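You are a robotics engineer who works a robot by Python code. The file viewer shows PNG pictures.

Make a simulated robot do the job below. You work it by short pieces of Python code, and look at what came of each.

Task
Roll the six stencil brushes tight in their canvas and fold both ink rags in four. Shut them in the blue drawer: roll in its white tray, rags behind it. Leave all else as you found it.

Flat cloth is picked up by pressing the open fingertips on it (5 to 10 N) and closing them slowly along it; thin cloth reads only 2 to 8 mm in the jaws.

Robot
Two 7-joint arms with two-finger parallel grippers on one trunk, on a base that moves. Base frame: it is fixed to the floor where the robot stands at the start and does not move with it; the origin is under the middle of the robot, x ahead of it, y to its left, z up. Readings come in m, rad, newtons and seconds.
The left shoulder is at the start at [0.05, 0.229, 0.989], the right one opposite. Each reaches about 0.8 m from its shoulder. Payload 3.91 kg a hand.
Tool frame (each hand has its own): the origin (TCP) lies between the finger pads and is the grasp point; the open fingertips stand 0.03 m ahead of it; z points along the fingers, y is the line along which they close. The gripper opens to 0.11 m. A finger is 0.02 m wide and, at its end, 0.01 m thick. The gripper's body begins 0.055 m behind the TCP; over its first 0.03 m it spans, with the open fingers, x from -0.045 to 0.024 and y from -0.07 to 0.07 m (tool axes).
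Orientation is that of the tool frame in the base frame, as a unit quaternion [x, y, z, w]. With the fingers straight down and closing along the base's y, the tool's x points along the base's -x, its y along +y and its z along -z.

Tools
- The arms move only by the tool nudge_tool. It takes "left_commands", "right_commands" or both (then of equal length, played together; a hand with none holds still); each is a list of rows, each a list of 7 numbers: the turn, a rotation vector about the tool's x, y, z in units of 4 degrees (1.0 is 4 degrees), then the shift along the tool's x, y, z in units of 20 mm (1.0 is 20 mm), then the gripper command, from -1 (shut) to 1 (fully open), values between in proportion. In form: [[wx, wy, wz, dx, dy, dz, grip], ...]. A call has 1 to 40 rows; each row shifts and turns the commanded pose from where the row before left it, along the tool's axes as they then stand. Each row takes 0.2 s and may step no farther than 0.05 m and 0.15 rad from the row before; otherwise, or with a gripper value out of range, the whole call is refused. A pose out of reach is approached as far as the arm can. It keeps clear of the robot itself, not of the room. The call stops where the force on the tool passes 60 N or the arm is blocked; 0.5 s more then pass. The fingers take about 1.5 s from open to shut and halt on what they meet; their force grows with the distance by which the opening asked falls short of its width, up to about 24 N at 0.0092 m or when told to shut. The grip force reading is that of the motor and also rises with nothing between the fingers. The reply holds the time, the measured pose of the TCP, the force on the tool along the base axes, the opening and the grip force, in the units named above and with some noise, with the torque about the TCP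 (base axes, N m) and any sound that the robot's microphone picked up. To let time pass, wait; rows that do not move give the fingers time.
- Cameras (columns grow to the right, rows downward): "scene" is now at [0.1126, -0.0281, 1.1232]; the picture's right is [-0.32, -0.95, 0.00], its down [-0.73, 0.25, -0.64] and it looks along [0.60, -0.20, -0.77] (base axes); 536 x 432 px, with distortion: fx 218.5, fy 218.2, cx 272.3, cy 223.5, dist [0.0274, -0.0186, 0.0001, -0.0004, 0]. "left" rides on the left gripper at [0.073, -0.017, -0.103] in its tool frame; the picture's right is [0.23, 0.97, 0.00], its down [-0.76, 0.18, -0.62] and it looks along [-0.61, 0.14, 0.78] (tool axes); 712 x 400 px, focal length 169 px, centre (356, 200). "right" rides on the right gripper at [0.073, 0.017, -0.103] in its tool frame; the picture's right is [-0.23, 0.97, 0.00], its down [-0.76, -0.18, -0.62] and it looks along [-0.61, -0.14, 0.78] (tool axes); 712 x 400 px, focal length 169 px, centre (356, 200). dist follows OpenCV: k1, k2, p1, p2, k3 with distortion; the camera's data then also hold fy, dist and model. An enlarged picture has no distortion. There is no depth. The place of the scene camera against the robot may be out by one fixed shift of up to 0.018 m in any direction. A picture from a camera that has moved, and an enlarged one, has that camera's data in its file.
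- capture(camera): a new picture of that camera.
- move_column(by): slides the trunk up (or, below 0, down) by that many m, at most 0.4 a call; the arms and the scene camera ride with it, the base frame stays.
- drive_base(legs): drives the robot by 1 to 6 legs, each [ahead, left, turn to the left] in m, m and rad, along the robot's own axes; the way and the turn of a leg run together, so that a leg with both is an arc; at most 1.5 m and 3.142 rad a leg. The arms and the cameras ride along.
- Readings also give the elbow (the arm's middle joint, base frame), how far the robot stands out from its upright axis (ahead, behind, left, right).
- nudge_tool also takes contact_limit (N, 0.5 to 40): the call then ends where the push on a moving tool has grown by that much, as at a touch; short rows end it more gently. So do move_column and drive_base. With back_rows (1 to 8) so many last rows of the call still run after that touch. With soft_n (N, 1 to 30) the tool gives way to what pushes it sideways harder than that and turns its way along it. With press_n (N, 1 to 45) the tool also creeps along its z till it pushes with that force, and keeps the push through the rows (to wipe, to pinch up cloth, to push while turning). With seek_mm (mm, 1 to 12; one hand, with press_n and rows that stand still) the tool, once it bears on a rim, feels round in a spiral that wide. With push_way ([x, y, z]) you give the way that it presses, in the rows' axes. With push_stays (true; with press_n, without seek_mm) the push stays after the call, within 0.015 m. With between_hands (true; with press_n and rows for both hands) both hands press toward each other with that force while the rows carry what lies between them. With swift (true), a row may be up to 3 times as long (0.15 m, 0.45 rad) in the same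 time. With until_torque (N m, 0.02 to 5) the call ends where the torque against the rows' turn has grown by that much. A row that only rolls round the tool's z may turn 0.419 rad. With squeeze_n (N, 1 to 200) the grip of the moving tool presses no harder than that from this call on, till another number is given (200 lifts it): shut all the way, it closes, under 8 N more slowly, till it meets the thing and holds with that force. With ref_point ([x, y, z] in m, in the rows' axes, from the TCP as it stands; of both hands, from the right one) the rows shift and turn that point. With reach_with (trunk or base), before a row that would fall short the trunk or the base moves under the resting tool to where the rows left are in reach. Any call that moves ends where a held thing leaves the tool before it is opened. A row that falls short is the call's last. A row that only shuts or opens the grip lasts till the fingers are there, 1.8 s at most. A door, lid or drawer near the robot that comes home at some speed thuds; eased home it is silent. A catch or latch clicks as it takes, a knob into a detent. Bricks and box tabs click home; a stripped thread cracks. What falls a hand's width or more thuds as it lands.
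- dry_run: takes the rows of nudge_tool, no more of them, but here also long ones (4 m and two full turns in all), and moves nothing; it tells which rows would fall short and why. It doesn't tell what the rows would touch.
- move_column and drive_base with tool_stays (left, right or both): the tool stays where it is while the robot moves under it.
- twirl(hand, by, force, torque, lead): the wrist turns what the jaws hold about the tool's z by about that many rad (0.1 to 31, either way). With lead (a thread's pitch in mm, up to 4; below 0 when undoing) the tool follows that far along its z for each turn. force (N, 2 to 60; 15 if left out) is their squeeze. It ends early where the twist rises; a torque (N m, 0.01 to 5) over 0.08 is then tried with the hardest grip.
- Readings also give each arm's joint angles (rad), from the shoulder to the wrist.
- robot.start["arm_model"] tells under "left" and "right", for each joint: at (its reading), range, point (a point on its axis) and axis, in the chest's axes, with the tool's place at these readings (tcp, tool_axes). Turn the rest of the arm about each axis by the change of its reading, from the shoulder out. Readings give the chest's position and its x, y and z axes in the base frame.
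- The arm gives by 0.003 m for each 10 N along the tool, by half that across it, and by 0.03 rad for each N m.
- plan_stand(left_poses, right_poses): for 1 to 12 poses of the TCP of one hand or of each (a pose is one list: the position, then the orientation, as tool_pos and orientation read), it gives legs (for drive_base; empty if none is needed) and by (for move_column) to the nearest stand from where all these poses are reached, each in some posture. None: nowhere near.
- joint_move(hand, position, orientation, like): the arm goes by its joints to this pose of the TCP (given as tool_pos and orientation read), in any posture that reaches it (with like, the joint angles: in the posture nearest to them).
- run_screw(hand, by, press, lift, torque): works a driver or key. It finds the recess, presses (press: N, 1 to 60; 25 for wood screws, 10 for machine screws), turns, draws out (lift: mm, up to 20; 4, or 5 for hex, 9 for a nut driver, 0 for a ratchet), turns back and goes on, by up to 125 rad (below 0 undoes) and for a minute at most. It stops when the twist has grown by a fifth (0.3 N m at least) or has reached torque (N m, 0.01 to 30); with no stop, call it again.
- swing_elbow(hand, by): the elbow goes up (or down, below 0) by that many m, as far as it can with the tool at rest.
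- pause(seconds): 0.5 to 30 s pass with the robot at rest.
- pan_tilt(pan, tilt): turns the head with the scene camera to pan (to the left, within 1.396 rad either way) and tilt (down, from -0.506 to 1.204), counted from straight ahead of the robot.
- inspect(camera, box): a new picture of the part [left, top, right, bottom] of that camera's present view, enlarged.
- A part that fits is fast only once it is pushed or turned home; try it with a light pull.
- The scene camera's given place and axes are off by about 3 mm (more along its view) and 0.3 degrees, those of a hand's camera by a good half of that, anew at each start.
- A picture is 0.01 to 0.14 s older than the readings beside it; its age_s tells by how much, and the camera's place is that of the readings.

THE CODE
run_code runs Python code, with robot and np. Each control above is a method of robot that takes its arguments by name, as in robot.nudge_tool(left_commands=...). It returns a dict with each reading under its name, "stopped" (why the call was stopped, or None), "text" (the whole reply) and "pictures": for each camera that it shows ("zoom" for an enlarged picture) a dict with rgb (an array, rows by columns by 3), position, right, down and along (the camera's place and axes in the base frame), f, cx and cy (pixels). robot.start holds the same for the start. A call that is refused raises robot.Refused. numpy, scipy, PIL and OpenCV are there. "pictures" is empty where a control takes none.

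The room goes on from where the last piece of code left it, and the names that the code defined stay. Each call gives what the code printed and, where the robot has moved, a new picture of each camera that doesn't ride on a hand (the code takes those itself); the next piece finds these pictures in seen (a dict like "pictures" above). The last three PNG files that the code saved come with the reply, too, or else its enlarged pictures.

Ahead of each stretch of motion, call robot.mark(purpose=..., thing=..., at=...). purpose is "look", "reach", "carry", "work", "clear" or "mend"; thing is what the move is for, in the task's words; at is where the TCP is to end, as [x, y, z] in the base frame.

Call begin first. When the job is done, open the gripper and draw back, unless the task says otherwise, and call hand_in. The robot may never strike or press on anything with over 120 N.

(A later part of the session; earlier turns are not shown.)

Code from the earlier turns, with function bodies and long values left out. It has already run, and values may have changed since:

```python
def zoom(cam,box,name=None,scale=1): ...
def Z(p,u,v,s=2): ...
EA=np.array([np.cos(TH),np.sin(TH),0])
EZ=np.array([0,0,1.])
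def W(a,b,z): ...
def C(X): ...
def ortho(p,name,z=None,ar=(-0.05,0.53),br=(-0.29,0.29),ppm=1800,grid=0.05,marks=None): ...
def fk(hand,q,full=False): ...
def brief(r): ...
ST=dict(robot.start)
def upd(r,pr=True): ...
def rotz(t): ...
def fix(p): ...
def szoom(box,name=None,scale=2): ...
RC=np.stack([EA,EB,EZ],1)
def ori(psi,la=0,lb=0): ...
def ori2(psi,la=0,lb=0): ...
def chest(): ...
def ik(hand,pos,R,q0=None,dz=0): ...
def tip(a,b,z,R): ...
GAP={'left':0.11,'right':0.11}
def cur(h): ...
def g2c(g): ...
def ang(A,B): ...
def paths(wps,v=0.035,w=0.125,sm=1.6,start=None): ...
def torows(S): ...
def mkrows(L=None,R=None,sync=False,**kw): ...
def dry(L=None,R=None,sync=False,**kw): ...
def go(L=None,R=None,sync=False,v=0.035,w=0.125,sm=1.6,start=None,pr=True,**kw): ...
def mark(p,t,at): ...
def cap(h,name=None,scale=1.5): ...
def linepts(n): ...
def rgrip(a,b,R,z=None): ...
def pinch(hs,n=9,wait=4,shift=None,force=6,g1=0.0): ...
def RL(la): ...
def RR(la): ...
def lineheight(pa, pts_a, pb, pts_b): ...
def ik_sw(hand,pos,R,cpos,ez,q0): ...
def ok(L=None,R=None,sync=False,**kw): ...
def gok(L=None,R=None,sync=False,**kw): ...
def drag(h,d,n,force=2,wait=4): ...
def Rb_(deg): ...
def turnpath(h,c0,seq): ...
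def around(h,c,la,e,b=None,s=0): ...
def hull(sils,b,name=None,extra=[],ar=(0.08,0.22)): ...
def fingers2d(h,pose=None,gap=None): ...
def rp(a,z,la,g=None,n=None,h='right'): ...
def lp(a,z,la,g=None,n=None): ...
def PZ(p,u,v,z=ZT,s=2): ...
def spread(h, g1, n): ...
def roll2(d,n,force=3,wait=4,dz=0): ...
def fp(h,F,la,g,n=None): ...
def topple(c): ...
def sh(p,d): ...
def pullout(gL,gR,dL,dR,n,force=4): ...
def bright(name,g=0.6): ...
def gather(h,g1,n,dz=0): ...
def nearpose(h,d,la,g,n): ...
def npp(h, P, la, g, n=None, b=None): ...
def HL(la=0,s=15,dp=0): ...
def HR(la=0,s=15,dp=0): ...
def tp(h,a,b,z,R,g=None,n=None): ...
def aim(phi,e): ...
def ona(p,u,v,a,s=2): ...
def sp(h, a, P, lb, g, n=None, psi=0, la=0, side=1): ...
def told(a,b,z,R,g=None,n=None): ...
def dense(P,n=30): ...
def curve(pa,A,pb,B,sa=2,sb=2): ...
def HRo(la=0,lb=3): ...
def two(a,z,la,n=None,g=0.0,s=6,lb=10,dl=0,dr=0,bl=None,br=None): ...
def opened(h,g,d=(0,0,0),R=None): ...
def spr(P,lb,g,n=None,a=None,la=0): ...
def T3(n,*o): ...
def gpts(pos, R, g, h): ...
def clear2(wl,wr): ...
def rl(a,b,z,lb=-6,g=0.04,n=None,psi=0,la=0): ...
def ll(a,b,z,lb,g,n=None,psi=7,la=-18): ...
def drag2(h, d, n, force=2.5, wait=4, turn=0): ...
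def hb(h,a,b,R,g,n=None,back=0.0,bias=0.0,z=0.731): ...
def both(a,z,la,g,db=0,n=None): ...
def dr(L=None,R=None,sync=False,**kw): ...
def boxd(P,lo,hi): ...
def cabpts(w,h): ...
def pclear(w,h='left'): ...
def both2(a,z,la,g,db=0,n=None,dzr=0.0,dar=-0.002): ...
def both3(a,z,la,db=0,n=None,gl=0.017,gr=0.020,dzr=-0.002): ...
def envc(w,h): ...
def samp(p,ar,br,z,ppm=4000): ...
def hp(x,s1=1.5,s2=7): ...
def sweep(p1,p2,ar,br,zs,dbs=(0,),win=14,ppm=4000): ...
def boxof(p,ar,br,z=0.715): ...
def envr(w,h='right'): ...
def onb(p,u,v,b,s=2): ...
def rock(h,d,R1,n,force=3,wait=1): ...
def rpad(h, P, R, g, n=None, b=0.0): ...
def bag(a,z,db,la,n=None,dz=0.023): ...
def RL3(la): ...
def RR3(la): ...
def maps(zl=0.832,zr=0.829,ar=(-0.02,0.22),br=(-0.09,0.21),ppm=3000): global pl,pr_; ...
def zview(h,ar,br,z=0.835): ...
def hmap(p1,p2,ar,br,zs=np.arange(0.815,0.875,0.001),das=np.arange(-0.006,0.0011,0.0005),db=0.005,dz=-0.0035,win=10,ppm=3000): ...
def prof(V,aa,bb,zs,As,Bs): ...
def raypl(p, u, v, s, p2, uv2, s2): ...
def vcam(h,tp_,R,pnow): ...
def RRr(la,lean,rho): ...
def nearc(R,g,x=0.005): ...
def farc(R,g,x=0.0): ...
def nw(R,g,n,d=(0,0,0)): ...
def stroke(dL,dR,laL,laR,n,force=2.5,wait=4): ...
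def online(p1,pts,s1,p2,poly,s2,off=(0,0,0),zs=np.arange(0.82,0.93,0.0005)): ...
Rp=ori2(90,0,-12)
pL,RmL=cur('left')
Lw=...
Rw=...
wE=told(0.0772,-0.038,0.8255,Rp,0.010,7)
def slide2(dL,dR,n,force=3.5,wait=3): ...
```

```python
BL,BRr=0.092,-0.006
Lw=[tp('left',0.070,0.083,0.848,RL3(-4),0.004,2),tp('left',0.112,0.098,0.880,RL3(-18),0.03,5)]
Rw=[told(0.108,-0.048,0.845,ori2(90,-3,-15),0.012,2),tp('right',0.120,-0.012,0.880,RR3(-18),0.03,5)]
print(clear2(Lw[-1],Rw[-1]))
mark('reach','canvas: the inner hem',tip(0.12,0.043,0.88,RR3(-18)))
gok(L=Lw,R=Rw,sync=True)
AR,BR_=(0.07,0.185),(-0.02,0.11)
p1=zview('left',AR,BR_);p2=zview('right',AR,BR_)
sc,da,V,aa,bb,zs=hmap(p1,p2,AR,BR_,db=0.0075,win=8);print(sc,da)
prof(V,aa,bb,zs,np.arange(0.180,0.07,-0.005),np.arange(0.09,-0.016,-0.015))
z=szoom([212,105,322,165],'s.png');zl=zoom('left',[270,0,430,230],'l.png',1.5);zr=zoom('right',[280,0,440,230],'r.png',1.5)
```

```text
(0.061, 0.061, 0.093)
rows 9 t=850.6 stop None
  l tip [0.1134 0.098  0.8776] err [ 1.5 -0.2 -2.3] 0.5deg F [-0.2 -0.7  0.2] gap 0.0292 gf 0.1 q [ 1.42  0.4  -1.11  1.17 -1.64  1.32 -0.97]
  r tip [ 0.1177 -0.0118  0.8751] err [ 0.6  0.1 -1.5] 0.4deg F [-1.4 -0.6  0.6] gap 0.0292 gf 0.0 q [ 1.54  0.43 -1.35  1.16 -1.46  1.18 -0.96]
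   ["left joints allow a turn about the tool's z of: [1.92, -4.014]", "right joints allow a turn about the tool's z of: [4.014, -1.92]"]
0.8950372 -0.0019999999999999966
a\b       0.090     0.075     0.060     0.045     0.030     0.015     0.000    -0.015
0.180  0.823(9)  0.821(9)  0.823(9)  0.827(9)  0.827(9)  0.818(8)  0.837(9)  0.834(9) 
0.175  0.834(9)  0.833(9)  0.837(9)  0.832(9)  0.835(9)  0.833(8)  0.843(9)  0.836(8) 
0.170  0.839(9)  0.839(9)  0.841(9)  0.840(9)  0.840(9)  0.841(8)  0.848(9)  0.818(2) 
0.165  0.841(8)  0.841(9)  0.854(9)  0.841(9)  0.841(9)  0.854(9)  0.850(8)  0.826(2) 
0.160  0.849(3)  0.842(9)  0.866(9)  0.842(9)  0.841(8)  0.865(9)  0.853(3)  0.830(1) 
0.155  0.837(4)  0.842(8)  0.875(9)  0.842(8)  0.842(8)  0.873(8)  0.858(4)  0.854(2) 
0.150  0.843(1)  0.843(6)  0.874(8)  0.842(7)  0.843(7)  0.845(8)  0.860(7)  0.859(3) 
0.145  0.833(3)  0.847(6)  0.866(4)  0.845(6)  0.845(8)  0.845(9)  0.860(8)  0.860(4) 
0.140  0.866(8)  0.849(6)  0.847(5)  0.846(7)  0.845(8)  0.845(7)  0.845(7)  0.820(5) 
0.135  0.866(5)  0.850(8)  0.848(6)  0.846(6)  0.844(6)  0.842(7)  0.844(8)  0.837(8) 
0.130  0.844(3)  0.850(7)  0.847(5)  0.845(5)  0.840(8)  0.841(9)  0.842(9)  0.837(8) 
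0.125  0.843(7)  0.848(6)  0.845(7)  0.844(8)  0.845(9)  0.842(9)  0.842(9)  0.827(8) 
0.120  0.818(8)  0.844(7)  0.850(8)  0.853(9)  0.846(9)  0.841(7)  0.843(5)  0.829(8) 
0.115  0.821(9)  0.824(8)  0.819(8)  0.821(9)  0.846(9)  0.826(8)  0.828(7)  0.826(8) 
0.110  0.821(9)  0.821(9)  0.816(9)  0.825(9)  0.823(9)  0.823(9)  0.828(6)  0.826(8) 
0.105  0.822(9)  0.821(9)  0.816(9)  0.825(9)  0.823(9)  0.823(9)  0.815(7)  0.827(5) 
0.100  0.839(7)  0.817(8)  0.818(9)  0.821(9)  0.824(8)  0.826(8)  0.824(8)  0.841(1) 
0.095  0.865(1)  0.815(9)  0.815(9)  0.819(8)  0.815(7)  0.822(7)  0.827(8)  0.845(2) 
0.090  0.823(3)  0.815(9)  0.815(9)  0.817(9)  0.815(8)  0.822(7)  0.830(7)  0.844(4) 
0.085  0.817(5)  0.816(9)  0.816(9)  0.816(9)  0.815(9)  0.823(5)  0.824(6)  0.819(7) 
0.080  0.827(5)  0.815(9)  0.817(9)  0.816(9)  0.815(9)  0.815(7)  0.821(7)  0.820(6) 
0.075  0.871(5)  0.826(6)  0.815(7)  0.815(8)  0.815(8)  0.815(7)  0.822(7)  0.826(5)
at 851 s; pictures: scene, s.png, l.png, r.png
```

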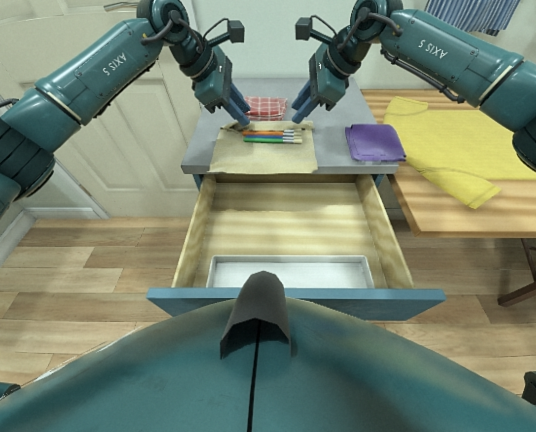

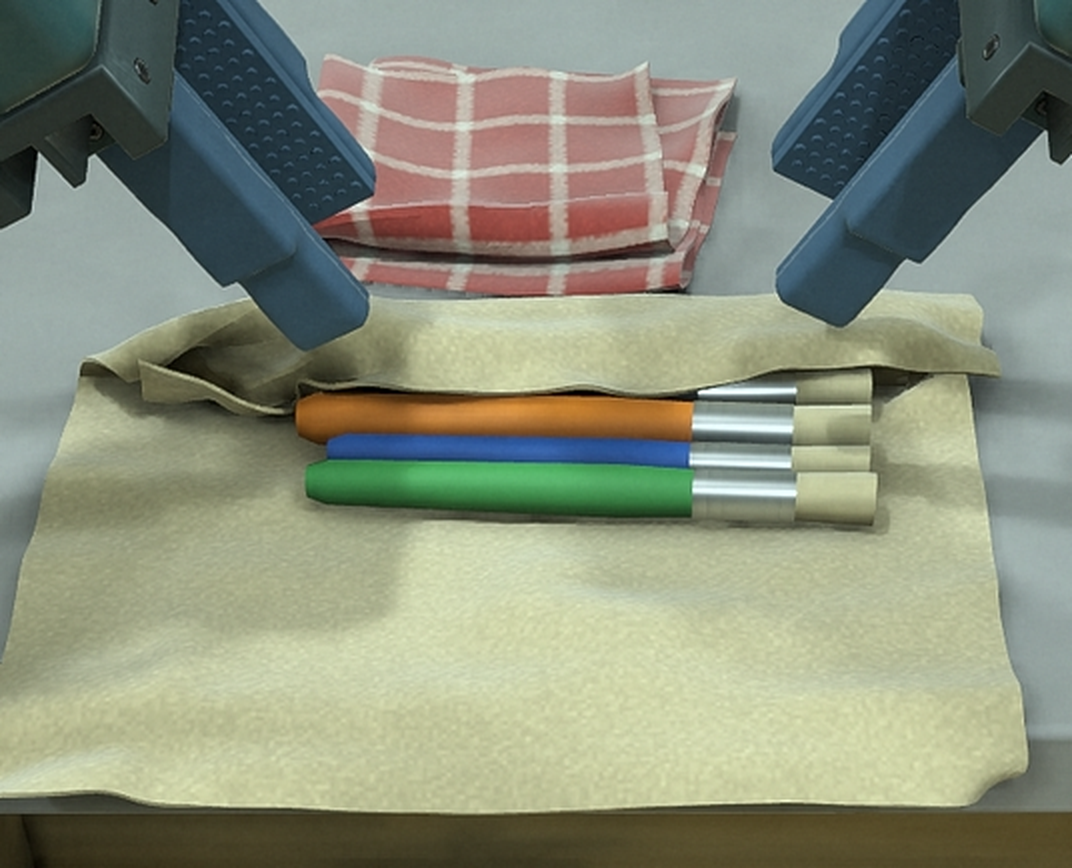

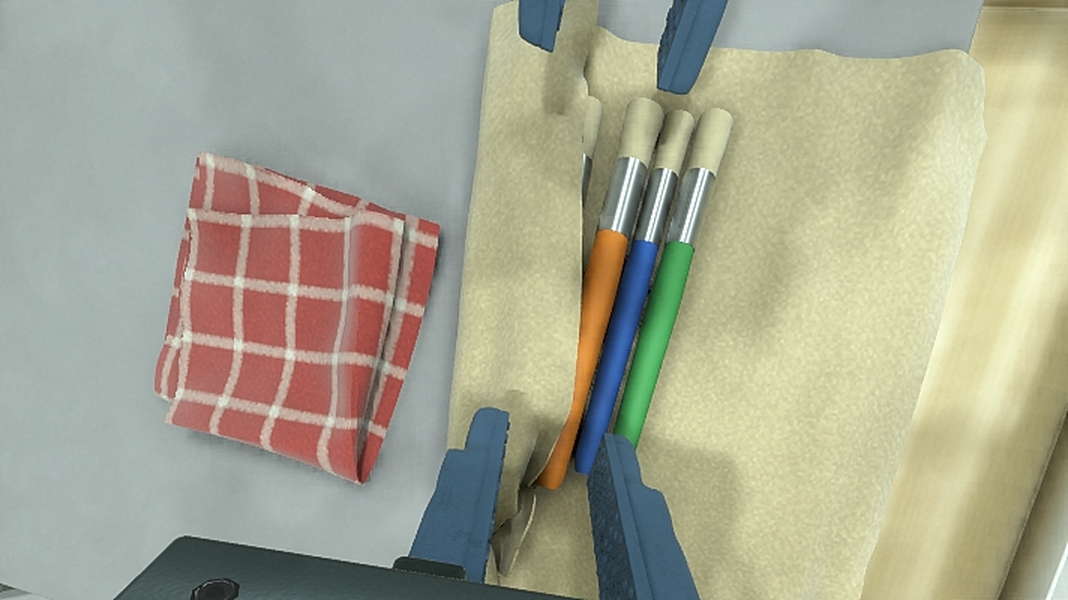

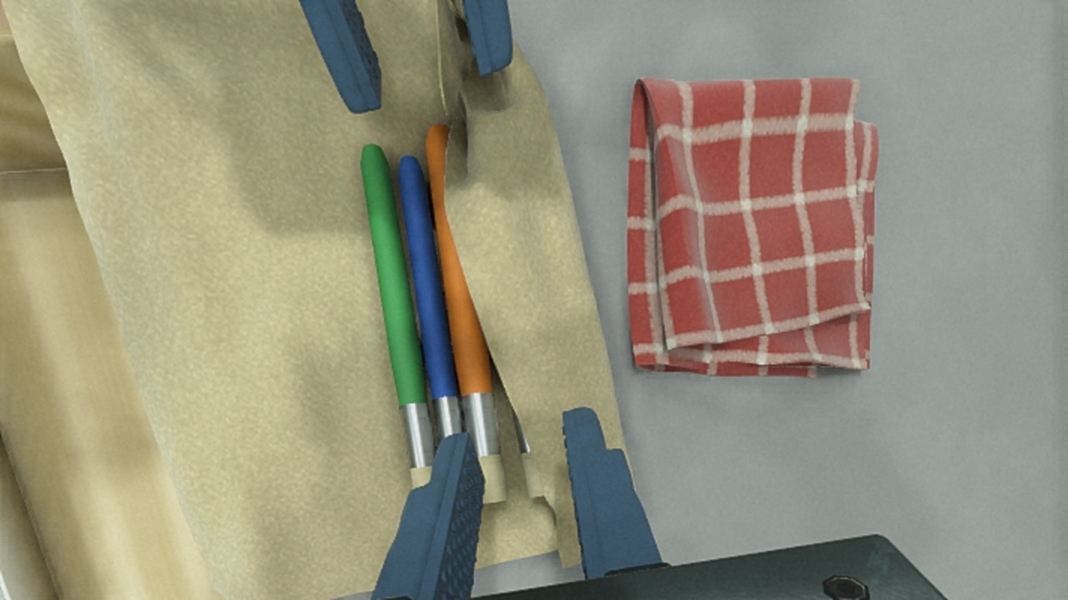

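```python
hemS=[(300,385),(350,389),(400,391),(450,392),(500,387),(560,387),(620,391),(700,387),(750,378),(800,373),(860,367),(930,372),(998,376)]
hemL=[(535,483),(553,458),(570,420),(578,370),(581,310),(583,250),(583,190),(584,130),(584,80)]
hemR=[(449,130),(445,200),(457,265),(475,315),(493,365),(512,410),(528,450)]
print('left');online(zl,hemL,1.5,z,hemS,2,(0,0,0))
print('right');online(zr,hemR,1.5,z,hemS,2,(0.002,-0.006,0.0035))
T3('green ferrule L',Z(zl,680,243,1.5),Z(z,692,480));T3('green ferrule R',Z(zr,412,403,1.5),Z(z,692,480));T3('orange ferrule R',Z(zr,479,392,1.5),Z(z,692,412))
T3('flap left corner',Z(zl,503,573,1.5),Z(z,141,360))
print('rear L',[PZ(zl,u,v,0.832,1.5).round(3) for u,v in[(487,60),(465,250),(450,420)]]);print('rear top S',[PZ(z,u,v,0.84).round(3) for u,v in[(400,305),(600,296),(800,293)]])
for n,(u,v) in {'orange tip':(550,487),'orange mid':(590,330),'orange ferr':(612,230),'blue tip':(585,472),'blue mid':(620,330),'green mid':(660,330),'4th head':(592,110)}.items(): print(n,PZ(zl,u,v,0.83,1.5).round(4))
```

```text
left
   (535, 483) [0.1254 0.1129 0.8335] 1.0
   (553, 458) [0.119  0.1004 0.8365] 0.3
   (570, 420) [0.1146 0.0834 0.838 ] 0.3
   (578, 370) [0.1152 0.0628 0.8385] 0.1
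   (581, 310) [0.1193 0.0383 0.836 ] 0.3
   (583, 250) [0.1238 0.0139 0.8335] 0.3
   (583, 190) [ 0.1284 -0.0086  0.834 ] 0.3
   (584, 130) [ 0.1325 -0.0307  0.834 ] 0.2
   (584, 80) [ 0.1372 -0.0515  0.8305] 0.3
right
   (449, 130) [0.1225 0.1197 0.8315] 3.5
   (445, 200) [0.1148 0.093  0.8335] 0.1
   (457, 265) [0.1139 0.0675 0.835 ] 0.3
   (475, 315) [0.1173 0.0482 0.833 ] 0.1
   (493, 365) [0.121  0.0279 0.83  ] 0.3
   (512, 410) [0.1254 0.0079 0.8295] 0.1
   (528, 450) [ 0.1288 -0.0106  0.83  ] 0.2
green ferrule L [0.0849 0.0091 0.833 ] [0.0019, 0.0019]
green ferrule R [0.0835 0.0141 0.8337] [0.0033, 0.0033]
orange ferrule R [0.1113 0.0135 0.8355] [0.0033, 0.0033]
flap left corner [0.1315 0.155  0.8372] [0.0007, 0.0007]
rear L [array([ 0.18 , -0.056,  0.832]), array([0.176, 0.019, 0.832]), array([0.171, 0.092, 0.832])]
rear top S [array([0.154, 0.087, 0.84 ]), array([0.158, 0.034, 0.84 ]), array([ 0.16, -0.02,  0.84])]
orange tip [0.119  0.1135 0.83  ]
orange mid [0.1149 0.0439 0.83  ]
orange ferr [0.114  0.0034 0.83  ]
blue tip [0.1047 0.1038 0.83  ]
blue mid [0.1022 0.0422 0.83  ]
green mid [0.0858 0.0399 0.83  ]
4th head [ 0.1318 -0.041   0.83  ]
at 851 s; pictures: none, as the robot has not moved
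```

```python
zL=szoom([217,116,247,138],'s.png');zR=szoom([295,116,322,138],'s2.png');zl2=zoom('left',[320,140,380,225],'l.png',1.5);bright('l.png',0.8)
```

```text
at 851 s; pictures: s.png, s2.png, l.png
```

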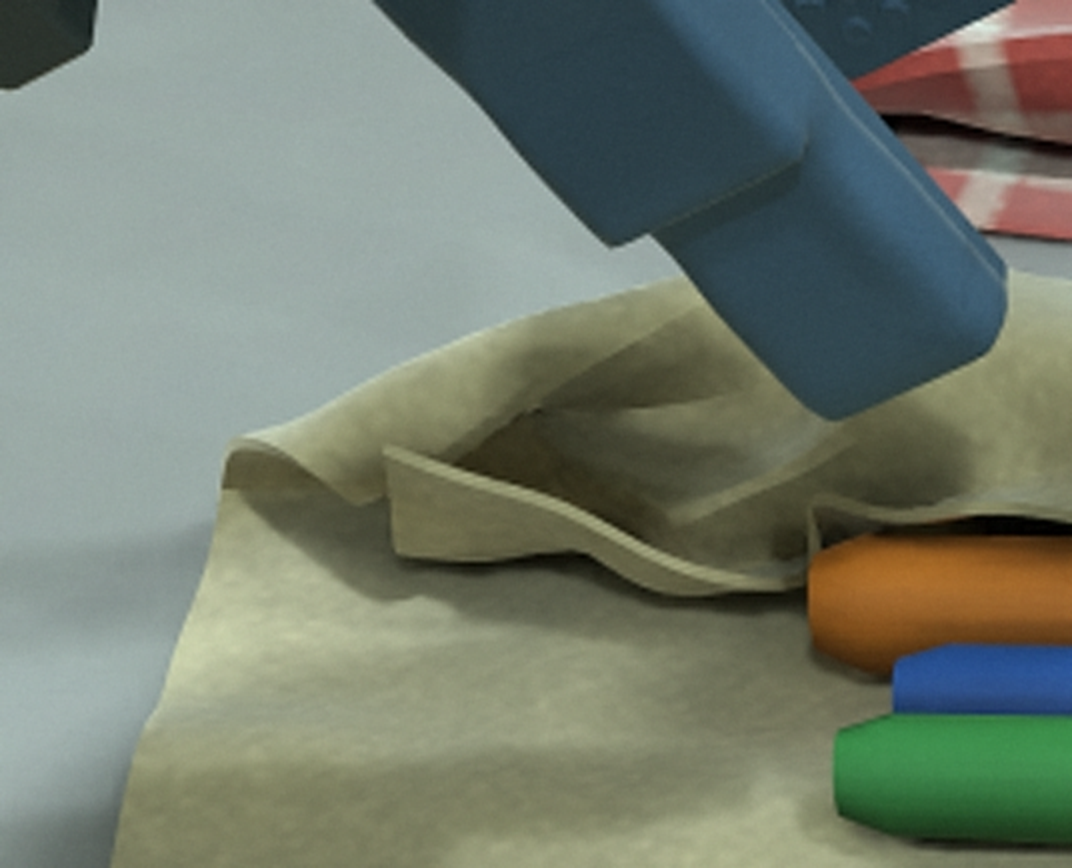

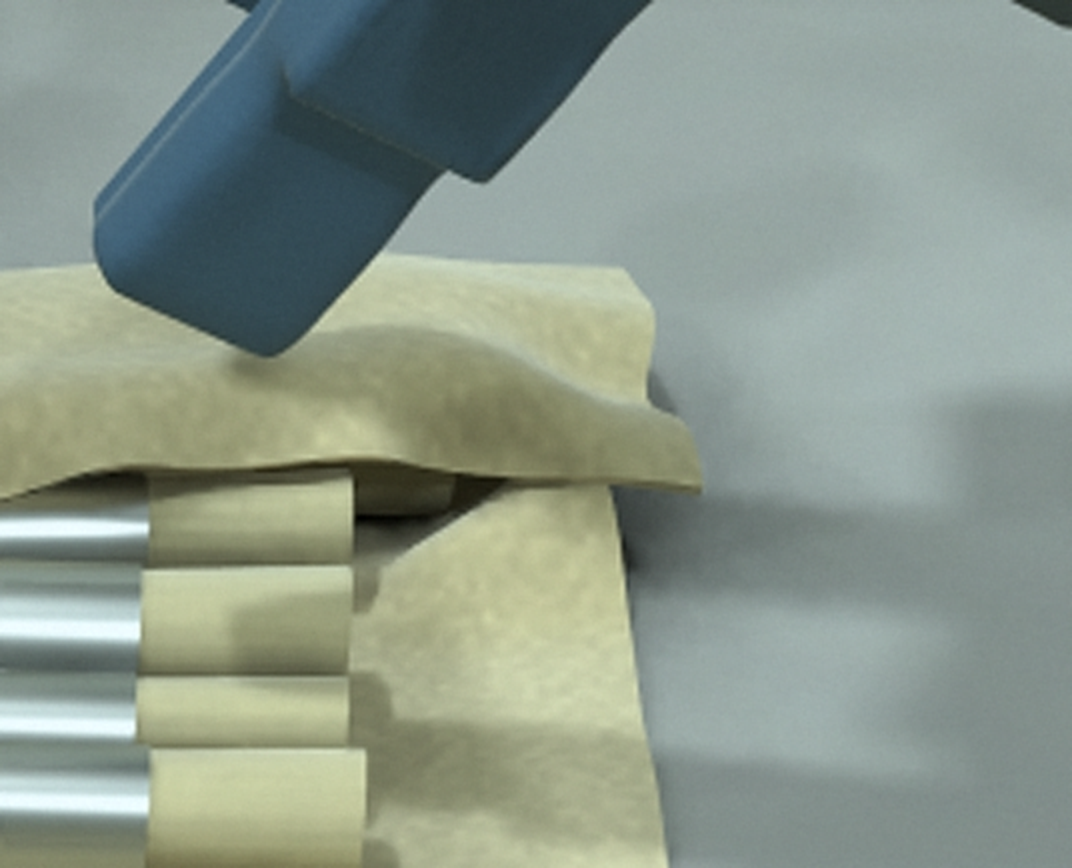

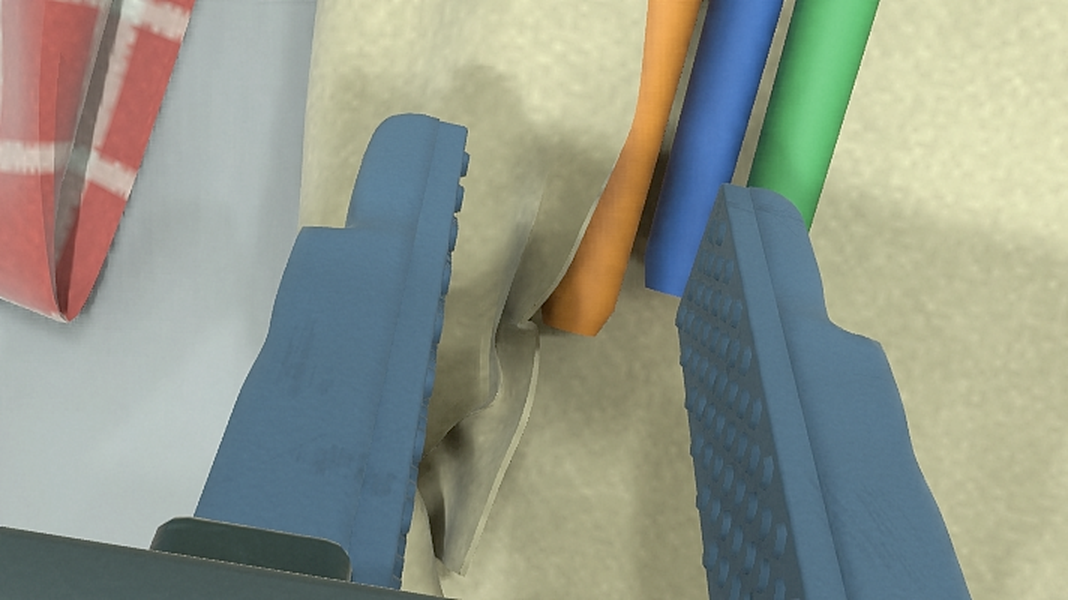

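```python
def nedge(P,R,g,n=None,b=0.0):
    # pose by the tip edge of the near pad (told frame)
    y=R[:,1]*np.sign(R[:,1]@EA);T=W(P[0],b,P[1])+y*g/2
    w=(T-R[:,2]*0.03,R,g);return w+(n,) if n else w
Rq=ori2(90,-22,-9)
Rw=[nedge((0.116,0.858),ori2(90,-20,-16),0.028,3,-0.048),nedge((0.122,0.838),Rq,0.028,2,-0.054),nedge((0.125,0.8242),Rq,0.028,3,-0.054)]
wl=(cur('left')[0],cur('left')[1],0.03)
print([clear2(wl,w) for w in Rw],np.vstack(cabpts(Rw[-1][:3],'right'))[:,2].min())
mark('reach','canvas: right corner of the inner hem',Rw[-1][0])
gok(R=Rw)
zr=zoom('right',[310,120,410,205],'r.png',1.5);zR=szoom([295,116,322,138],'s.png');zl=zoom('left',[310,0,400,70],'l.png',1.5)
```

```text
[(0.064, 0.064, 0.129), (0.056, 0.056, 0.138), (0.058, 0.058, 0.14)] 0.8171304659959304
rows 10 t=853.3 stop None
  r tip [ 0.1383 -0.0538  0.8291] err [ 0.4  0.1 -0.3] 0.3deg F [-1.  -0.3  0.9] gap 0.0260 gf 0.2 q [ 1.59  0.37 -1.54  1.14 -1.72  1.23 -0.81]
   ["right joints allow a turn about the tool's z of: [3.84, -2.094]"]
at 853 s; pictures: scene, r.png, s.png, l.png
```

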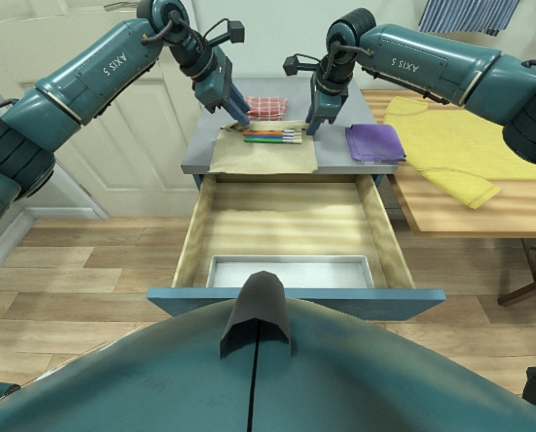

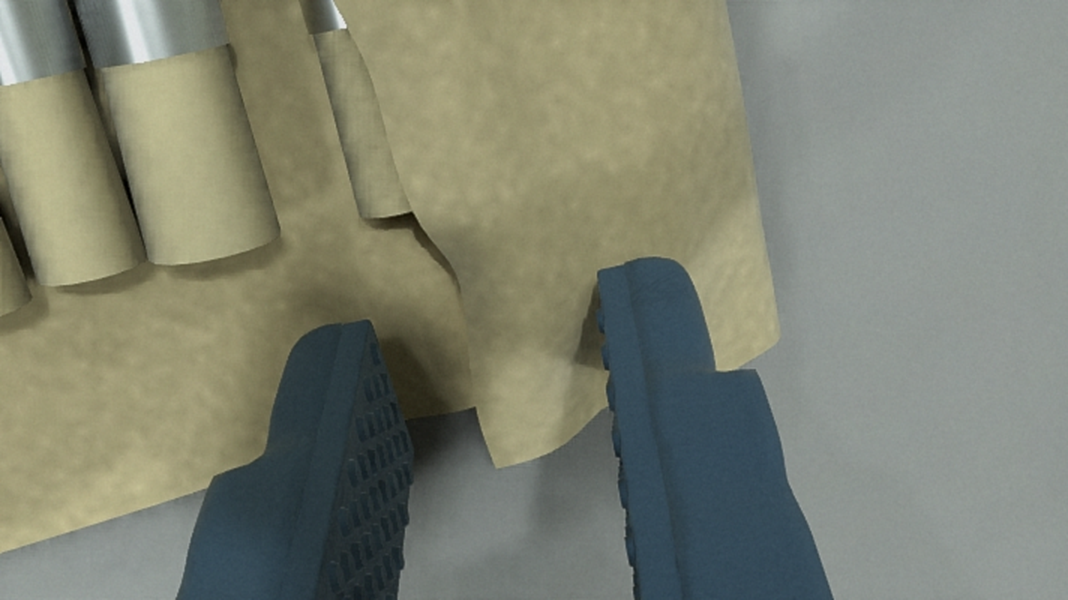

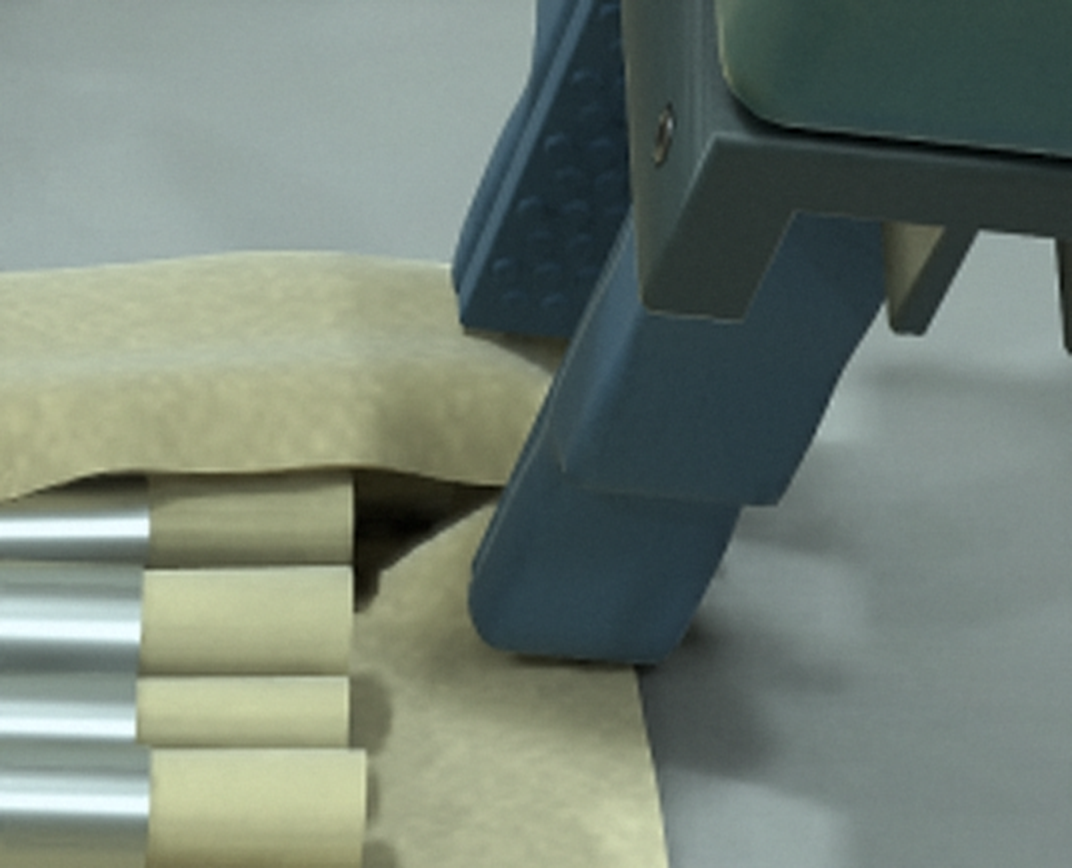

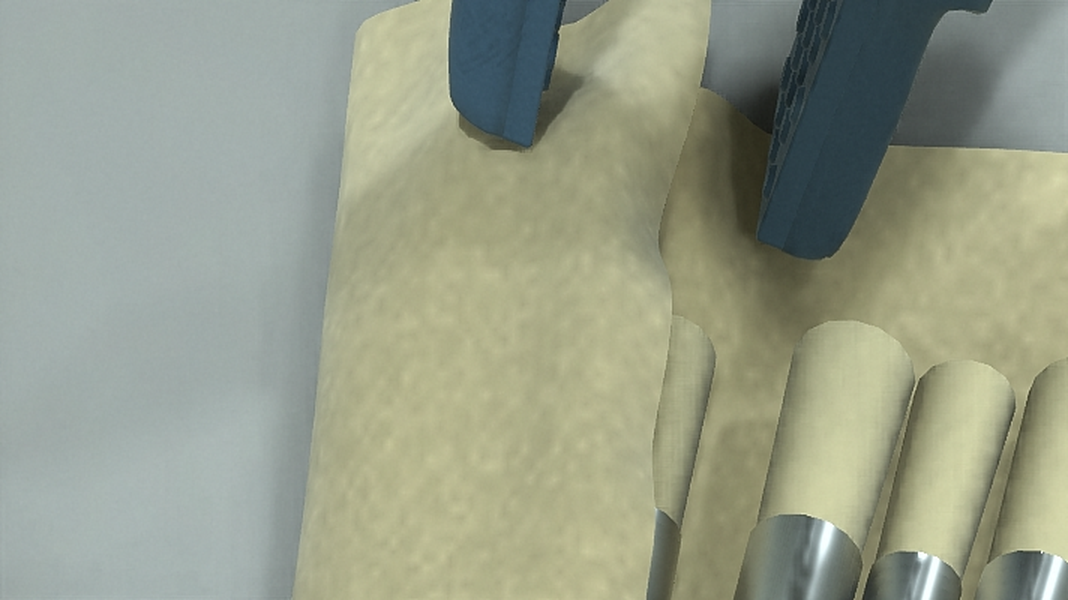

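```python
mark('work','canvas: pinch the inner hem on the right',nedge((0.15,0.826),Rq,0,None,-0.054)[0])
gok(R=[nedge((0.131,0.8255),Rq,0.026,2,-0.054),nedge((0.141,0.826),Rq,0.017,3,-0.054)],sm=0)
zl=zoom('left',[310,0,400,70],'l0.png',1.5)
gok(R=[nedge((0.148,0.826),Rq,0.007,3,-0.054),nedge((0.149,0.826),Rq,0.0,2,-0.054),nedge((0.149,0.826),Rq,0.0,2,-0.054)],sm=0)
zr=zoom('right',[310,120,410,205],'r.png',1.5);zl=zoom('left',[310,0,400,70],'l.png',1.5)
```

```text
rows 5 t=854.6 stop None
  r tip [ 0.1482 -0.0543  0.829 ] err [-0.9 -0.3 -0.3] 0.3deg F [-1.2 -0.4  0.7] gap 0.0168 gf 0.0 q [ 1.59  0.35 -1.54  1.08 -1.72  1.22 -0.84]
   ["right joints allow a turn about the tool's z of: [3.84, -2.094]"]
rows 7 t=856.0 stop None
  r tip [ 0.1495 -0.0535  0.8269] err [0.5 0.5 0.9] 0.2deg F [-0.9 -0.5  1.1] gap 0.0023 gf 15.2 q [ 1.58  0.34 -1.54  1.06 -1.72  1.22 -0.85]
   ["right joints allow a turn about the tool's z of: [3.84, -2.094]"]
at 856 s; pictures: scene, l0.png, r.png, l.png
```

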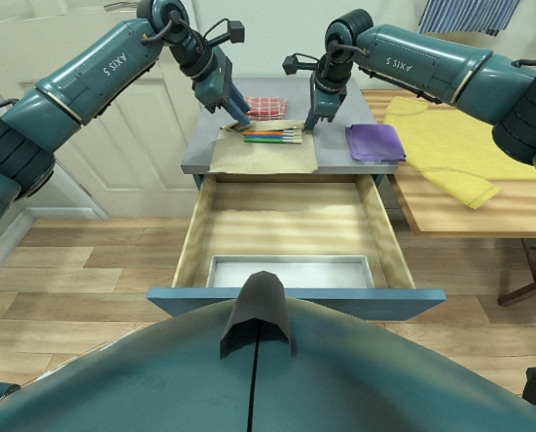

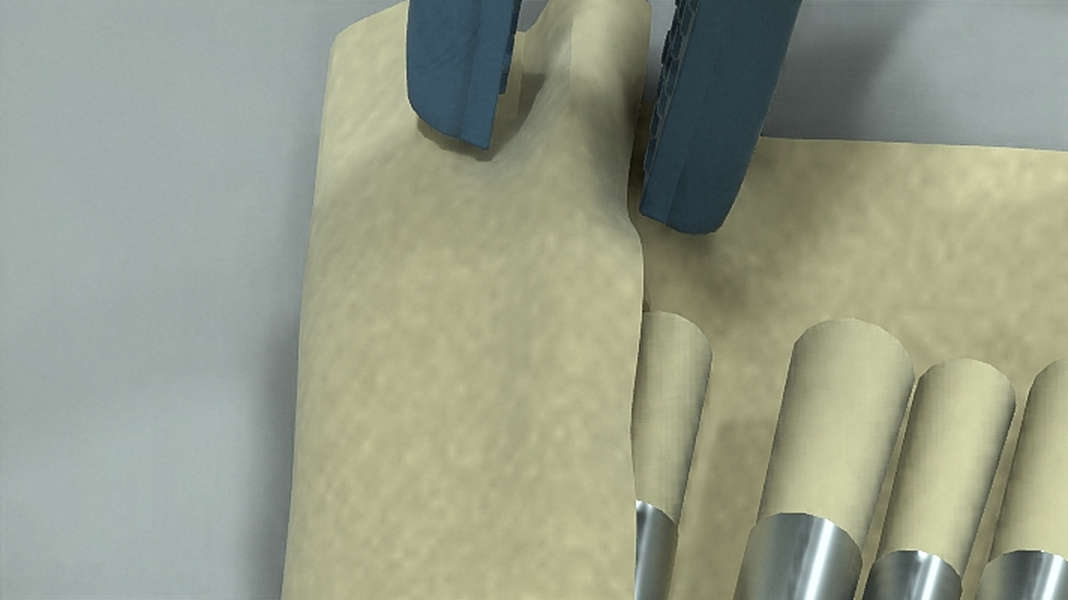

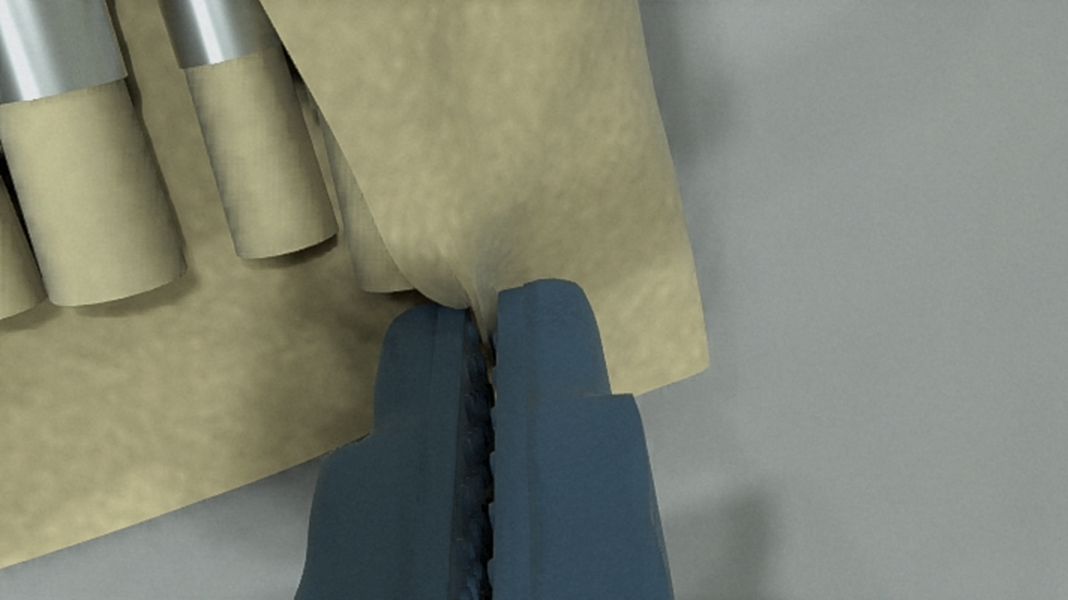

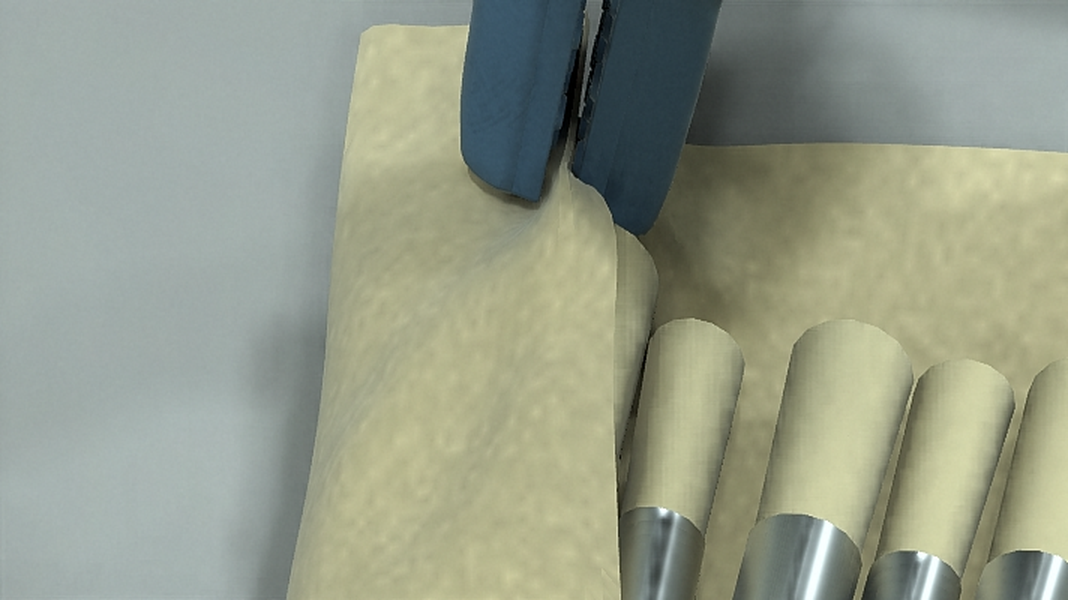

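```python
mark('work','canvas: lift the inner hem',tip(0.13,-0.054,0.858,RR(-24)))
gok(R=[told(0.146,-0.054,0.840,ori2(90,-22,-15),0.0,2),told(0.130,-0.054,0.858,RR(-24),0.0,3)],sm=1)
z=szoom([212,105,322,165],'s.png');zl=zoom('left',[270,0,430,230],'l.png',1.5);zr=zoom('right',[280,0,440,230],'r.png',1.5)
```

```text
rows 6 t=857.7 stop None
  r tip [ 0.13   -0.0546  0.8577] err [ 0.  -0.5 -0.2] 0.3deg F [-0.9 -0.3  0.3] gap 0.0023 gf 14.9 q [ 1.53  0.52 -1.4   1.24 -1.57  1.12 -0.97]
   ["right joints allow a turn about the tool's z of: [3.84, -1.92]"]
at 858 s; pictures: scene, s.png, l.png, r.png
```

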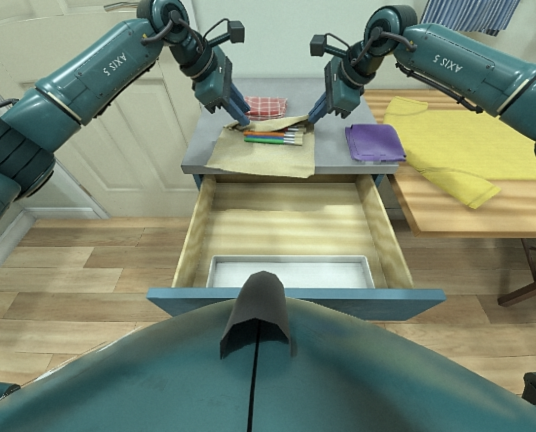

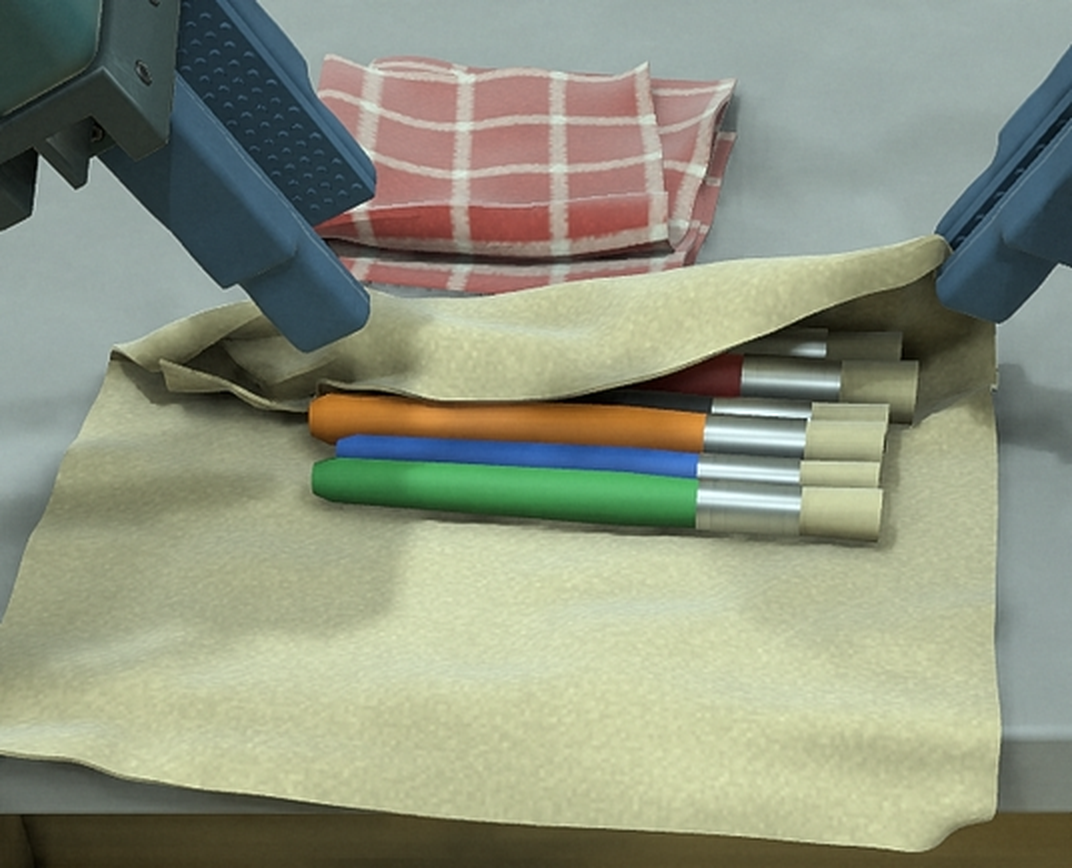

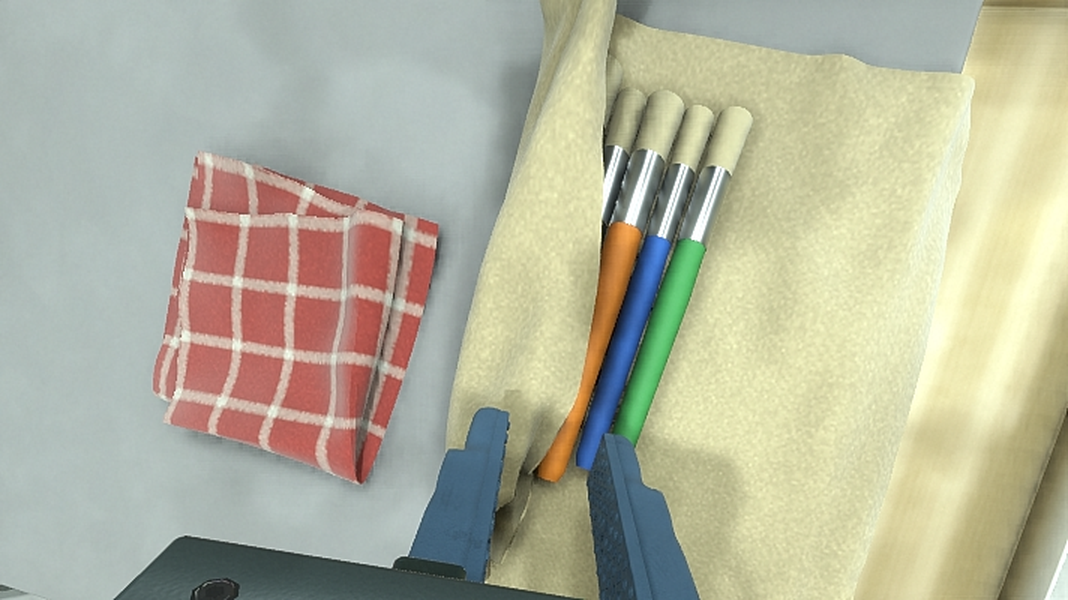

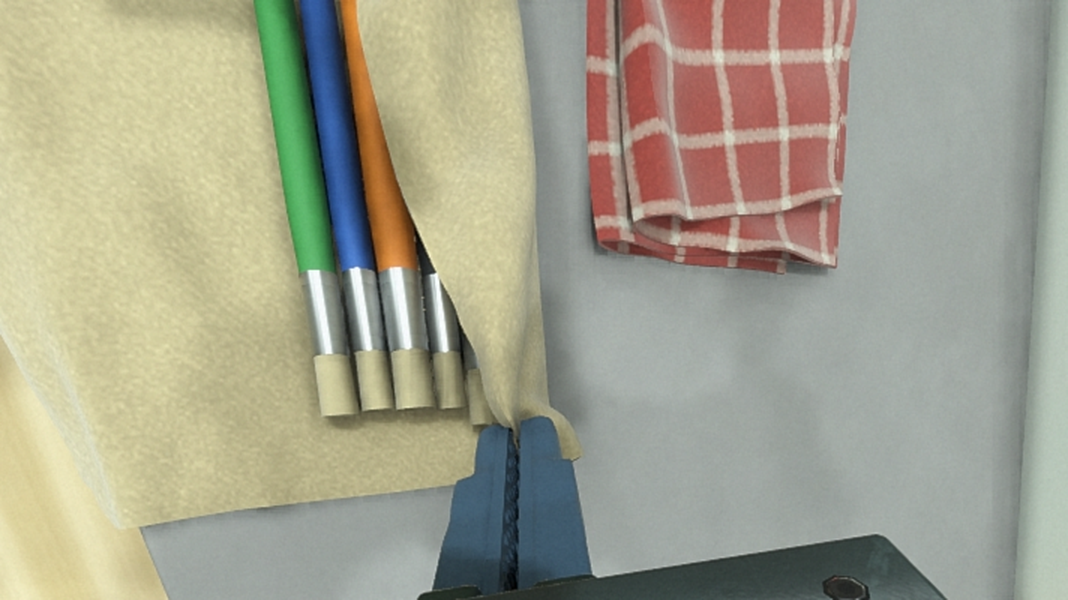

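```python
print(PZ(z,161,360,0.837).round(4),PZ(z,163,390,0.826).round(4),PZ(z,240,400,0.828).round(4),PZ(z,112,350,0.83).round(4))
Lq=ori2(-90,-20,10)
Lw=[nedge((0.112,0.862),ori2(-90,-19,20),0.026,3,0.132),nedge((0.119,0.846),Lq,0.024,3,0.143)]
mark('reach','canvas: left corner of the inner hem',Lw[-1][0])
gok(L=Lw)
zl=zoom('left',[300,110,410,215],'l.png',1.5);bright('l.png',0.8);zL=szoom([217,116,247,138],'s.png')
```

```text
[0.1316 0.1491 0.837 ] [0.136  0.1509 0.826 ] [0.1278 0.1292 0.828 ] [0.1489 0.1656 0.83  ]
rows 8 t=859.7 stop None
  l tip [0.1302 0.1424 0.8508] err [-0.3 -0.5  0.6] 0.5deg F [ 0.1 -0.5  0.2] gap 0.0231 gf 0.0 q [ 1.49  0.38 -1.28  1.15 -1.85  1.4  -0.86]
   ["left joints allow a turn about the tool's z of: [2.094, -4.014]"]
at 860 s; pictures: scene, l.png, s.png
```

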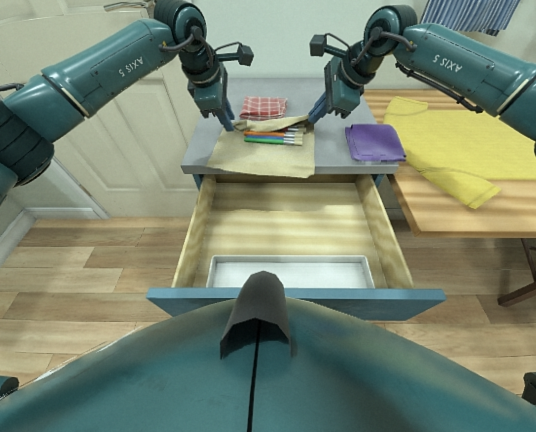

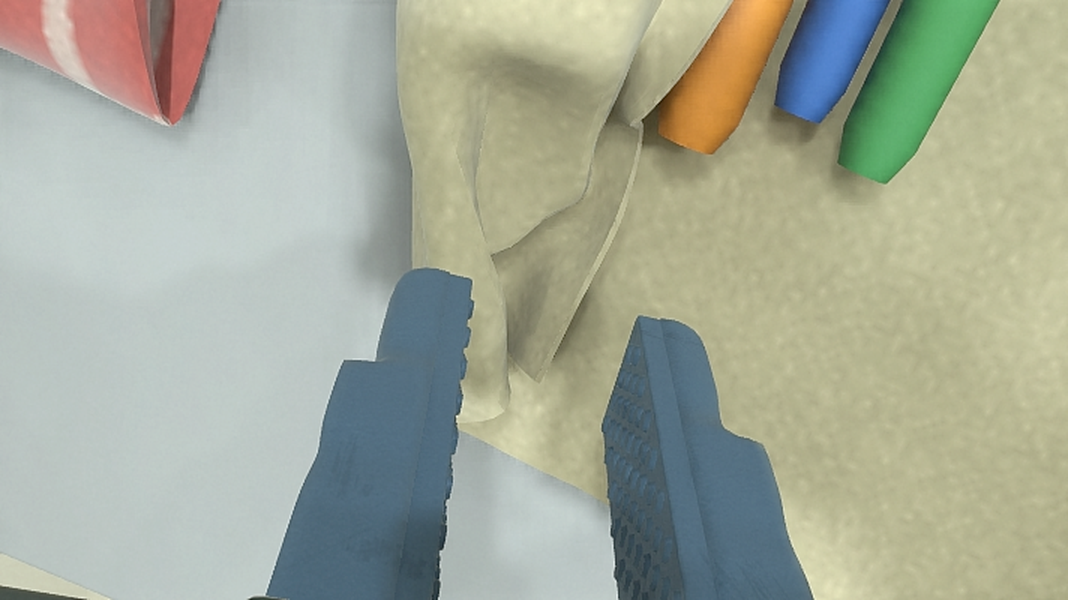

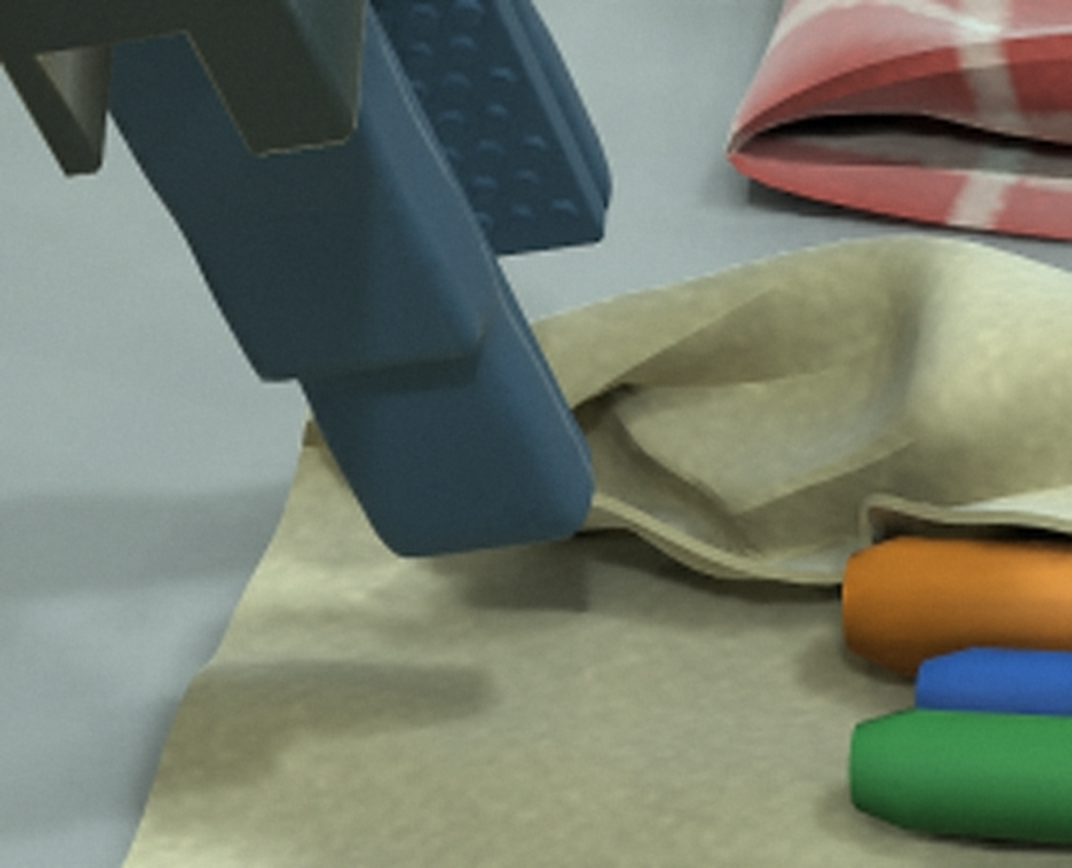

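```python
for n,(u,v,zz) in {'corner':(540,380,0.837),'hem1':(590,285,0.832),'hem2':(635,170,0.829),'roof edge':(508,360,0.834),'roof2':(490,255,0.838),'rear':(413,255,0.83)}.items(): print(n,PZ(zl,u,v,zz,1.5).round(4))
Lq=ori2(-90,-16,6)
Lw=[nedge((0.1205,0.838),Lq,0.016,2,0.143),nedge((0.1215,0.8272),Lq,0.016,3,0.143)]
gok(L=Lw,sm=1)
zl=zoom('left',[310,125,400,205],'l0.png',1.5);bright('l0.png',0.8)
mark('work','canvas: pinch the inner hem on the left',nedge((0.135,0.828),Lq,0,None,0.143)[0])
gok(L=[nedge((0.1335,0.8285),Lq,0.003,4,0.143),nedge((0.1345,0.8287),Lq,0.0,1,0.143),nedge((0.1345,0.8287),Lq,0.0,2,0.143)],sm=0)
zl=zoom('left',[310,125,400,205],'l.png',1.5);bright('l.png',0.8);zL=szoom([217,116,247,138],'s.png')
```

```text
corner [0.1318 0.151  0.837 ]
hem1 [0.1285 0.134  0.832 ]
hem2 [0.1267 0.1149 0.829 ]
roof edge [0.139  0.1505 0.834 ]
roof2 [0.1449 0.1328 0.838 ]
rear [0.1614 0.1389 0.83  ]
rows 6 t=861.3 stop None
  l tip [0.1288 0.1439 0.8295] err [-0.4  0.8  0.1] 0.2deg F [-0.1 -0.6  0.5] gap 0.0151 gf 0.2 q [ 1.5   0.31 -1.32  1.04 -1.85  1.46 -0.88]
   ["left joints allow a turn about the tool's z of: [2.094, -4.014]"]
rows 7 t=863.3 stop None
  l tip [0.1344 0.1425 0.8276] err [-0.1 -0.6 -1.1] 0.1deg F [ 0.3 -0.9  0.2] gap 0.0017 gf 23.5 q [ 1.5   0.29 -1.32  1.   -1.85  1.45 -0.9 ]
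   ["left joints allow a turn about the tool's z of: [2.094, -4.014]"]
at 863 s; pictures: scene, l0.png, l.png, s.png
```

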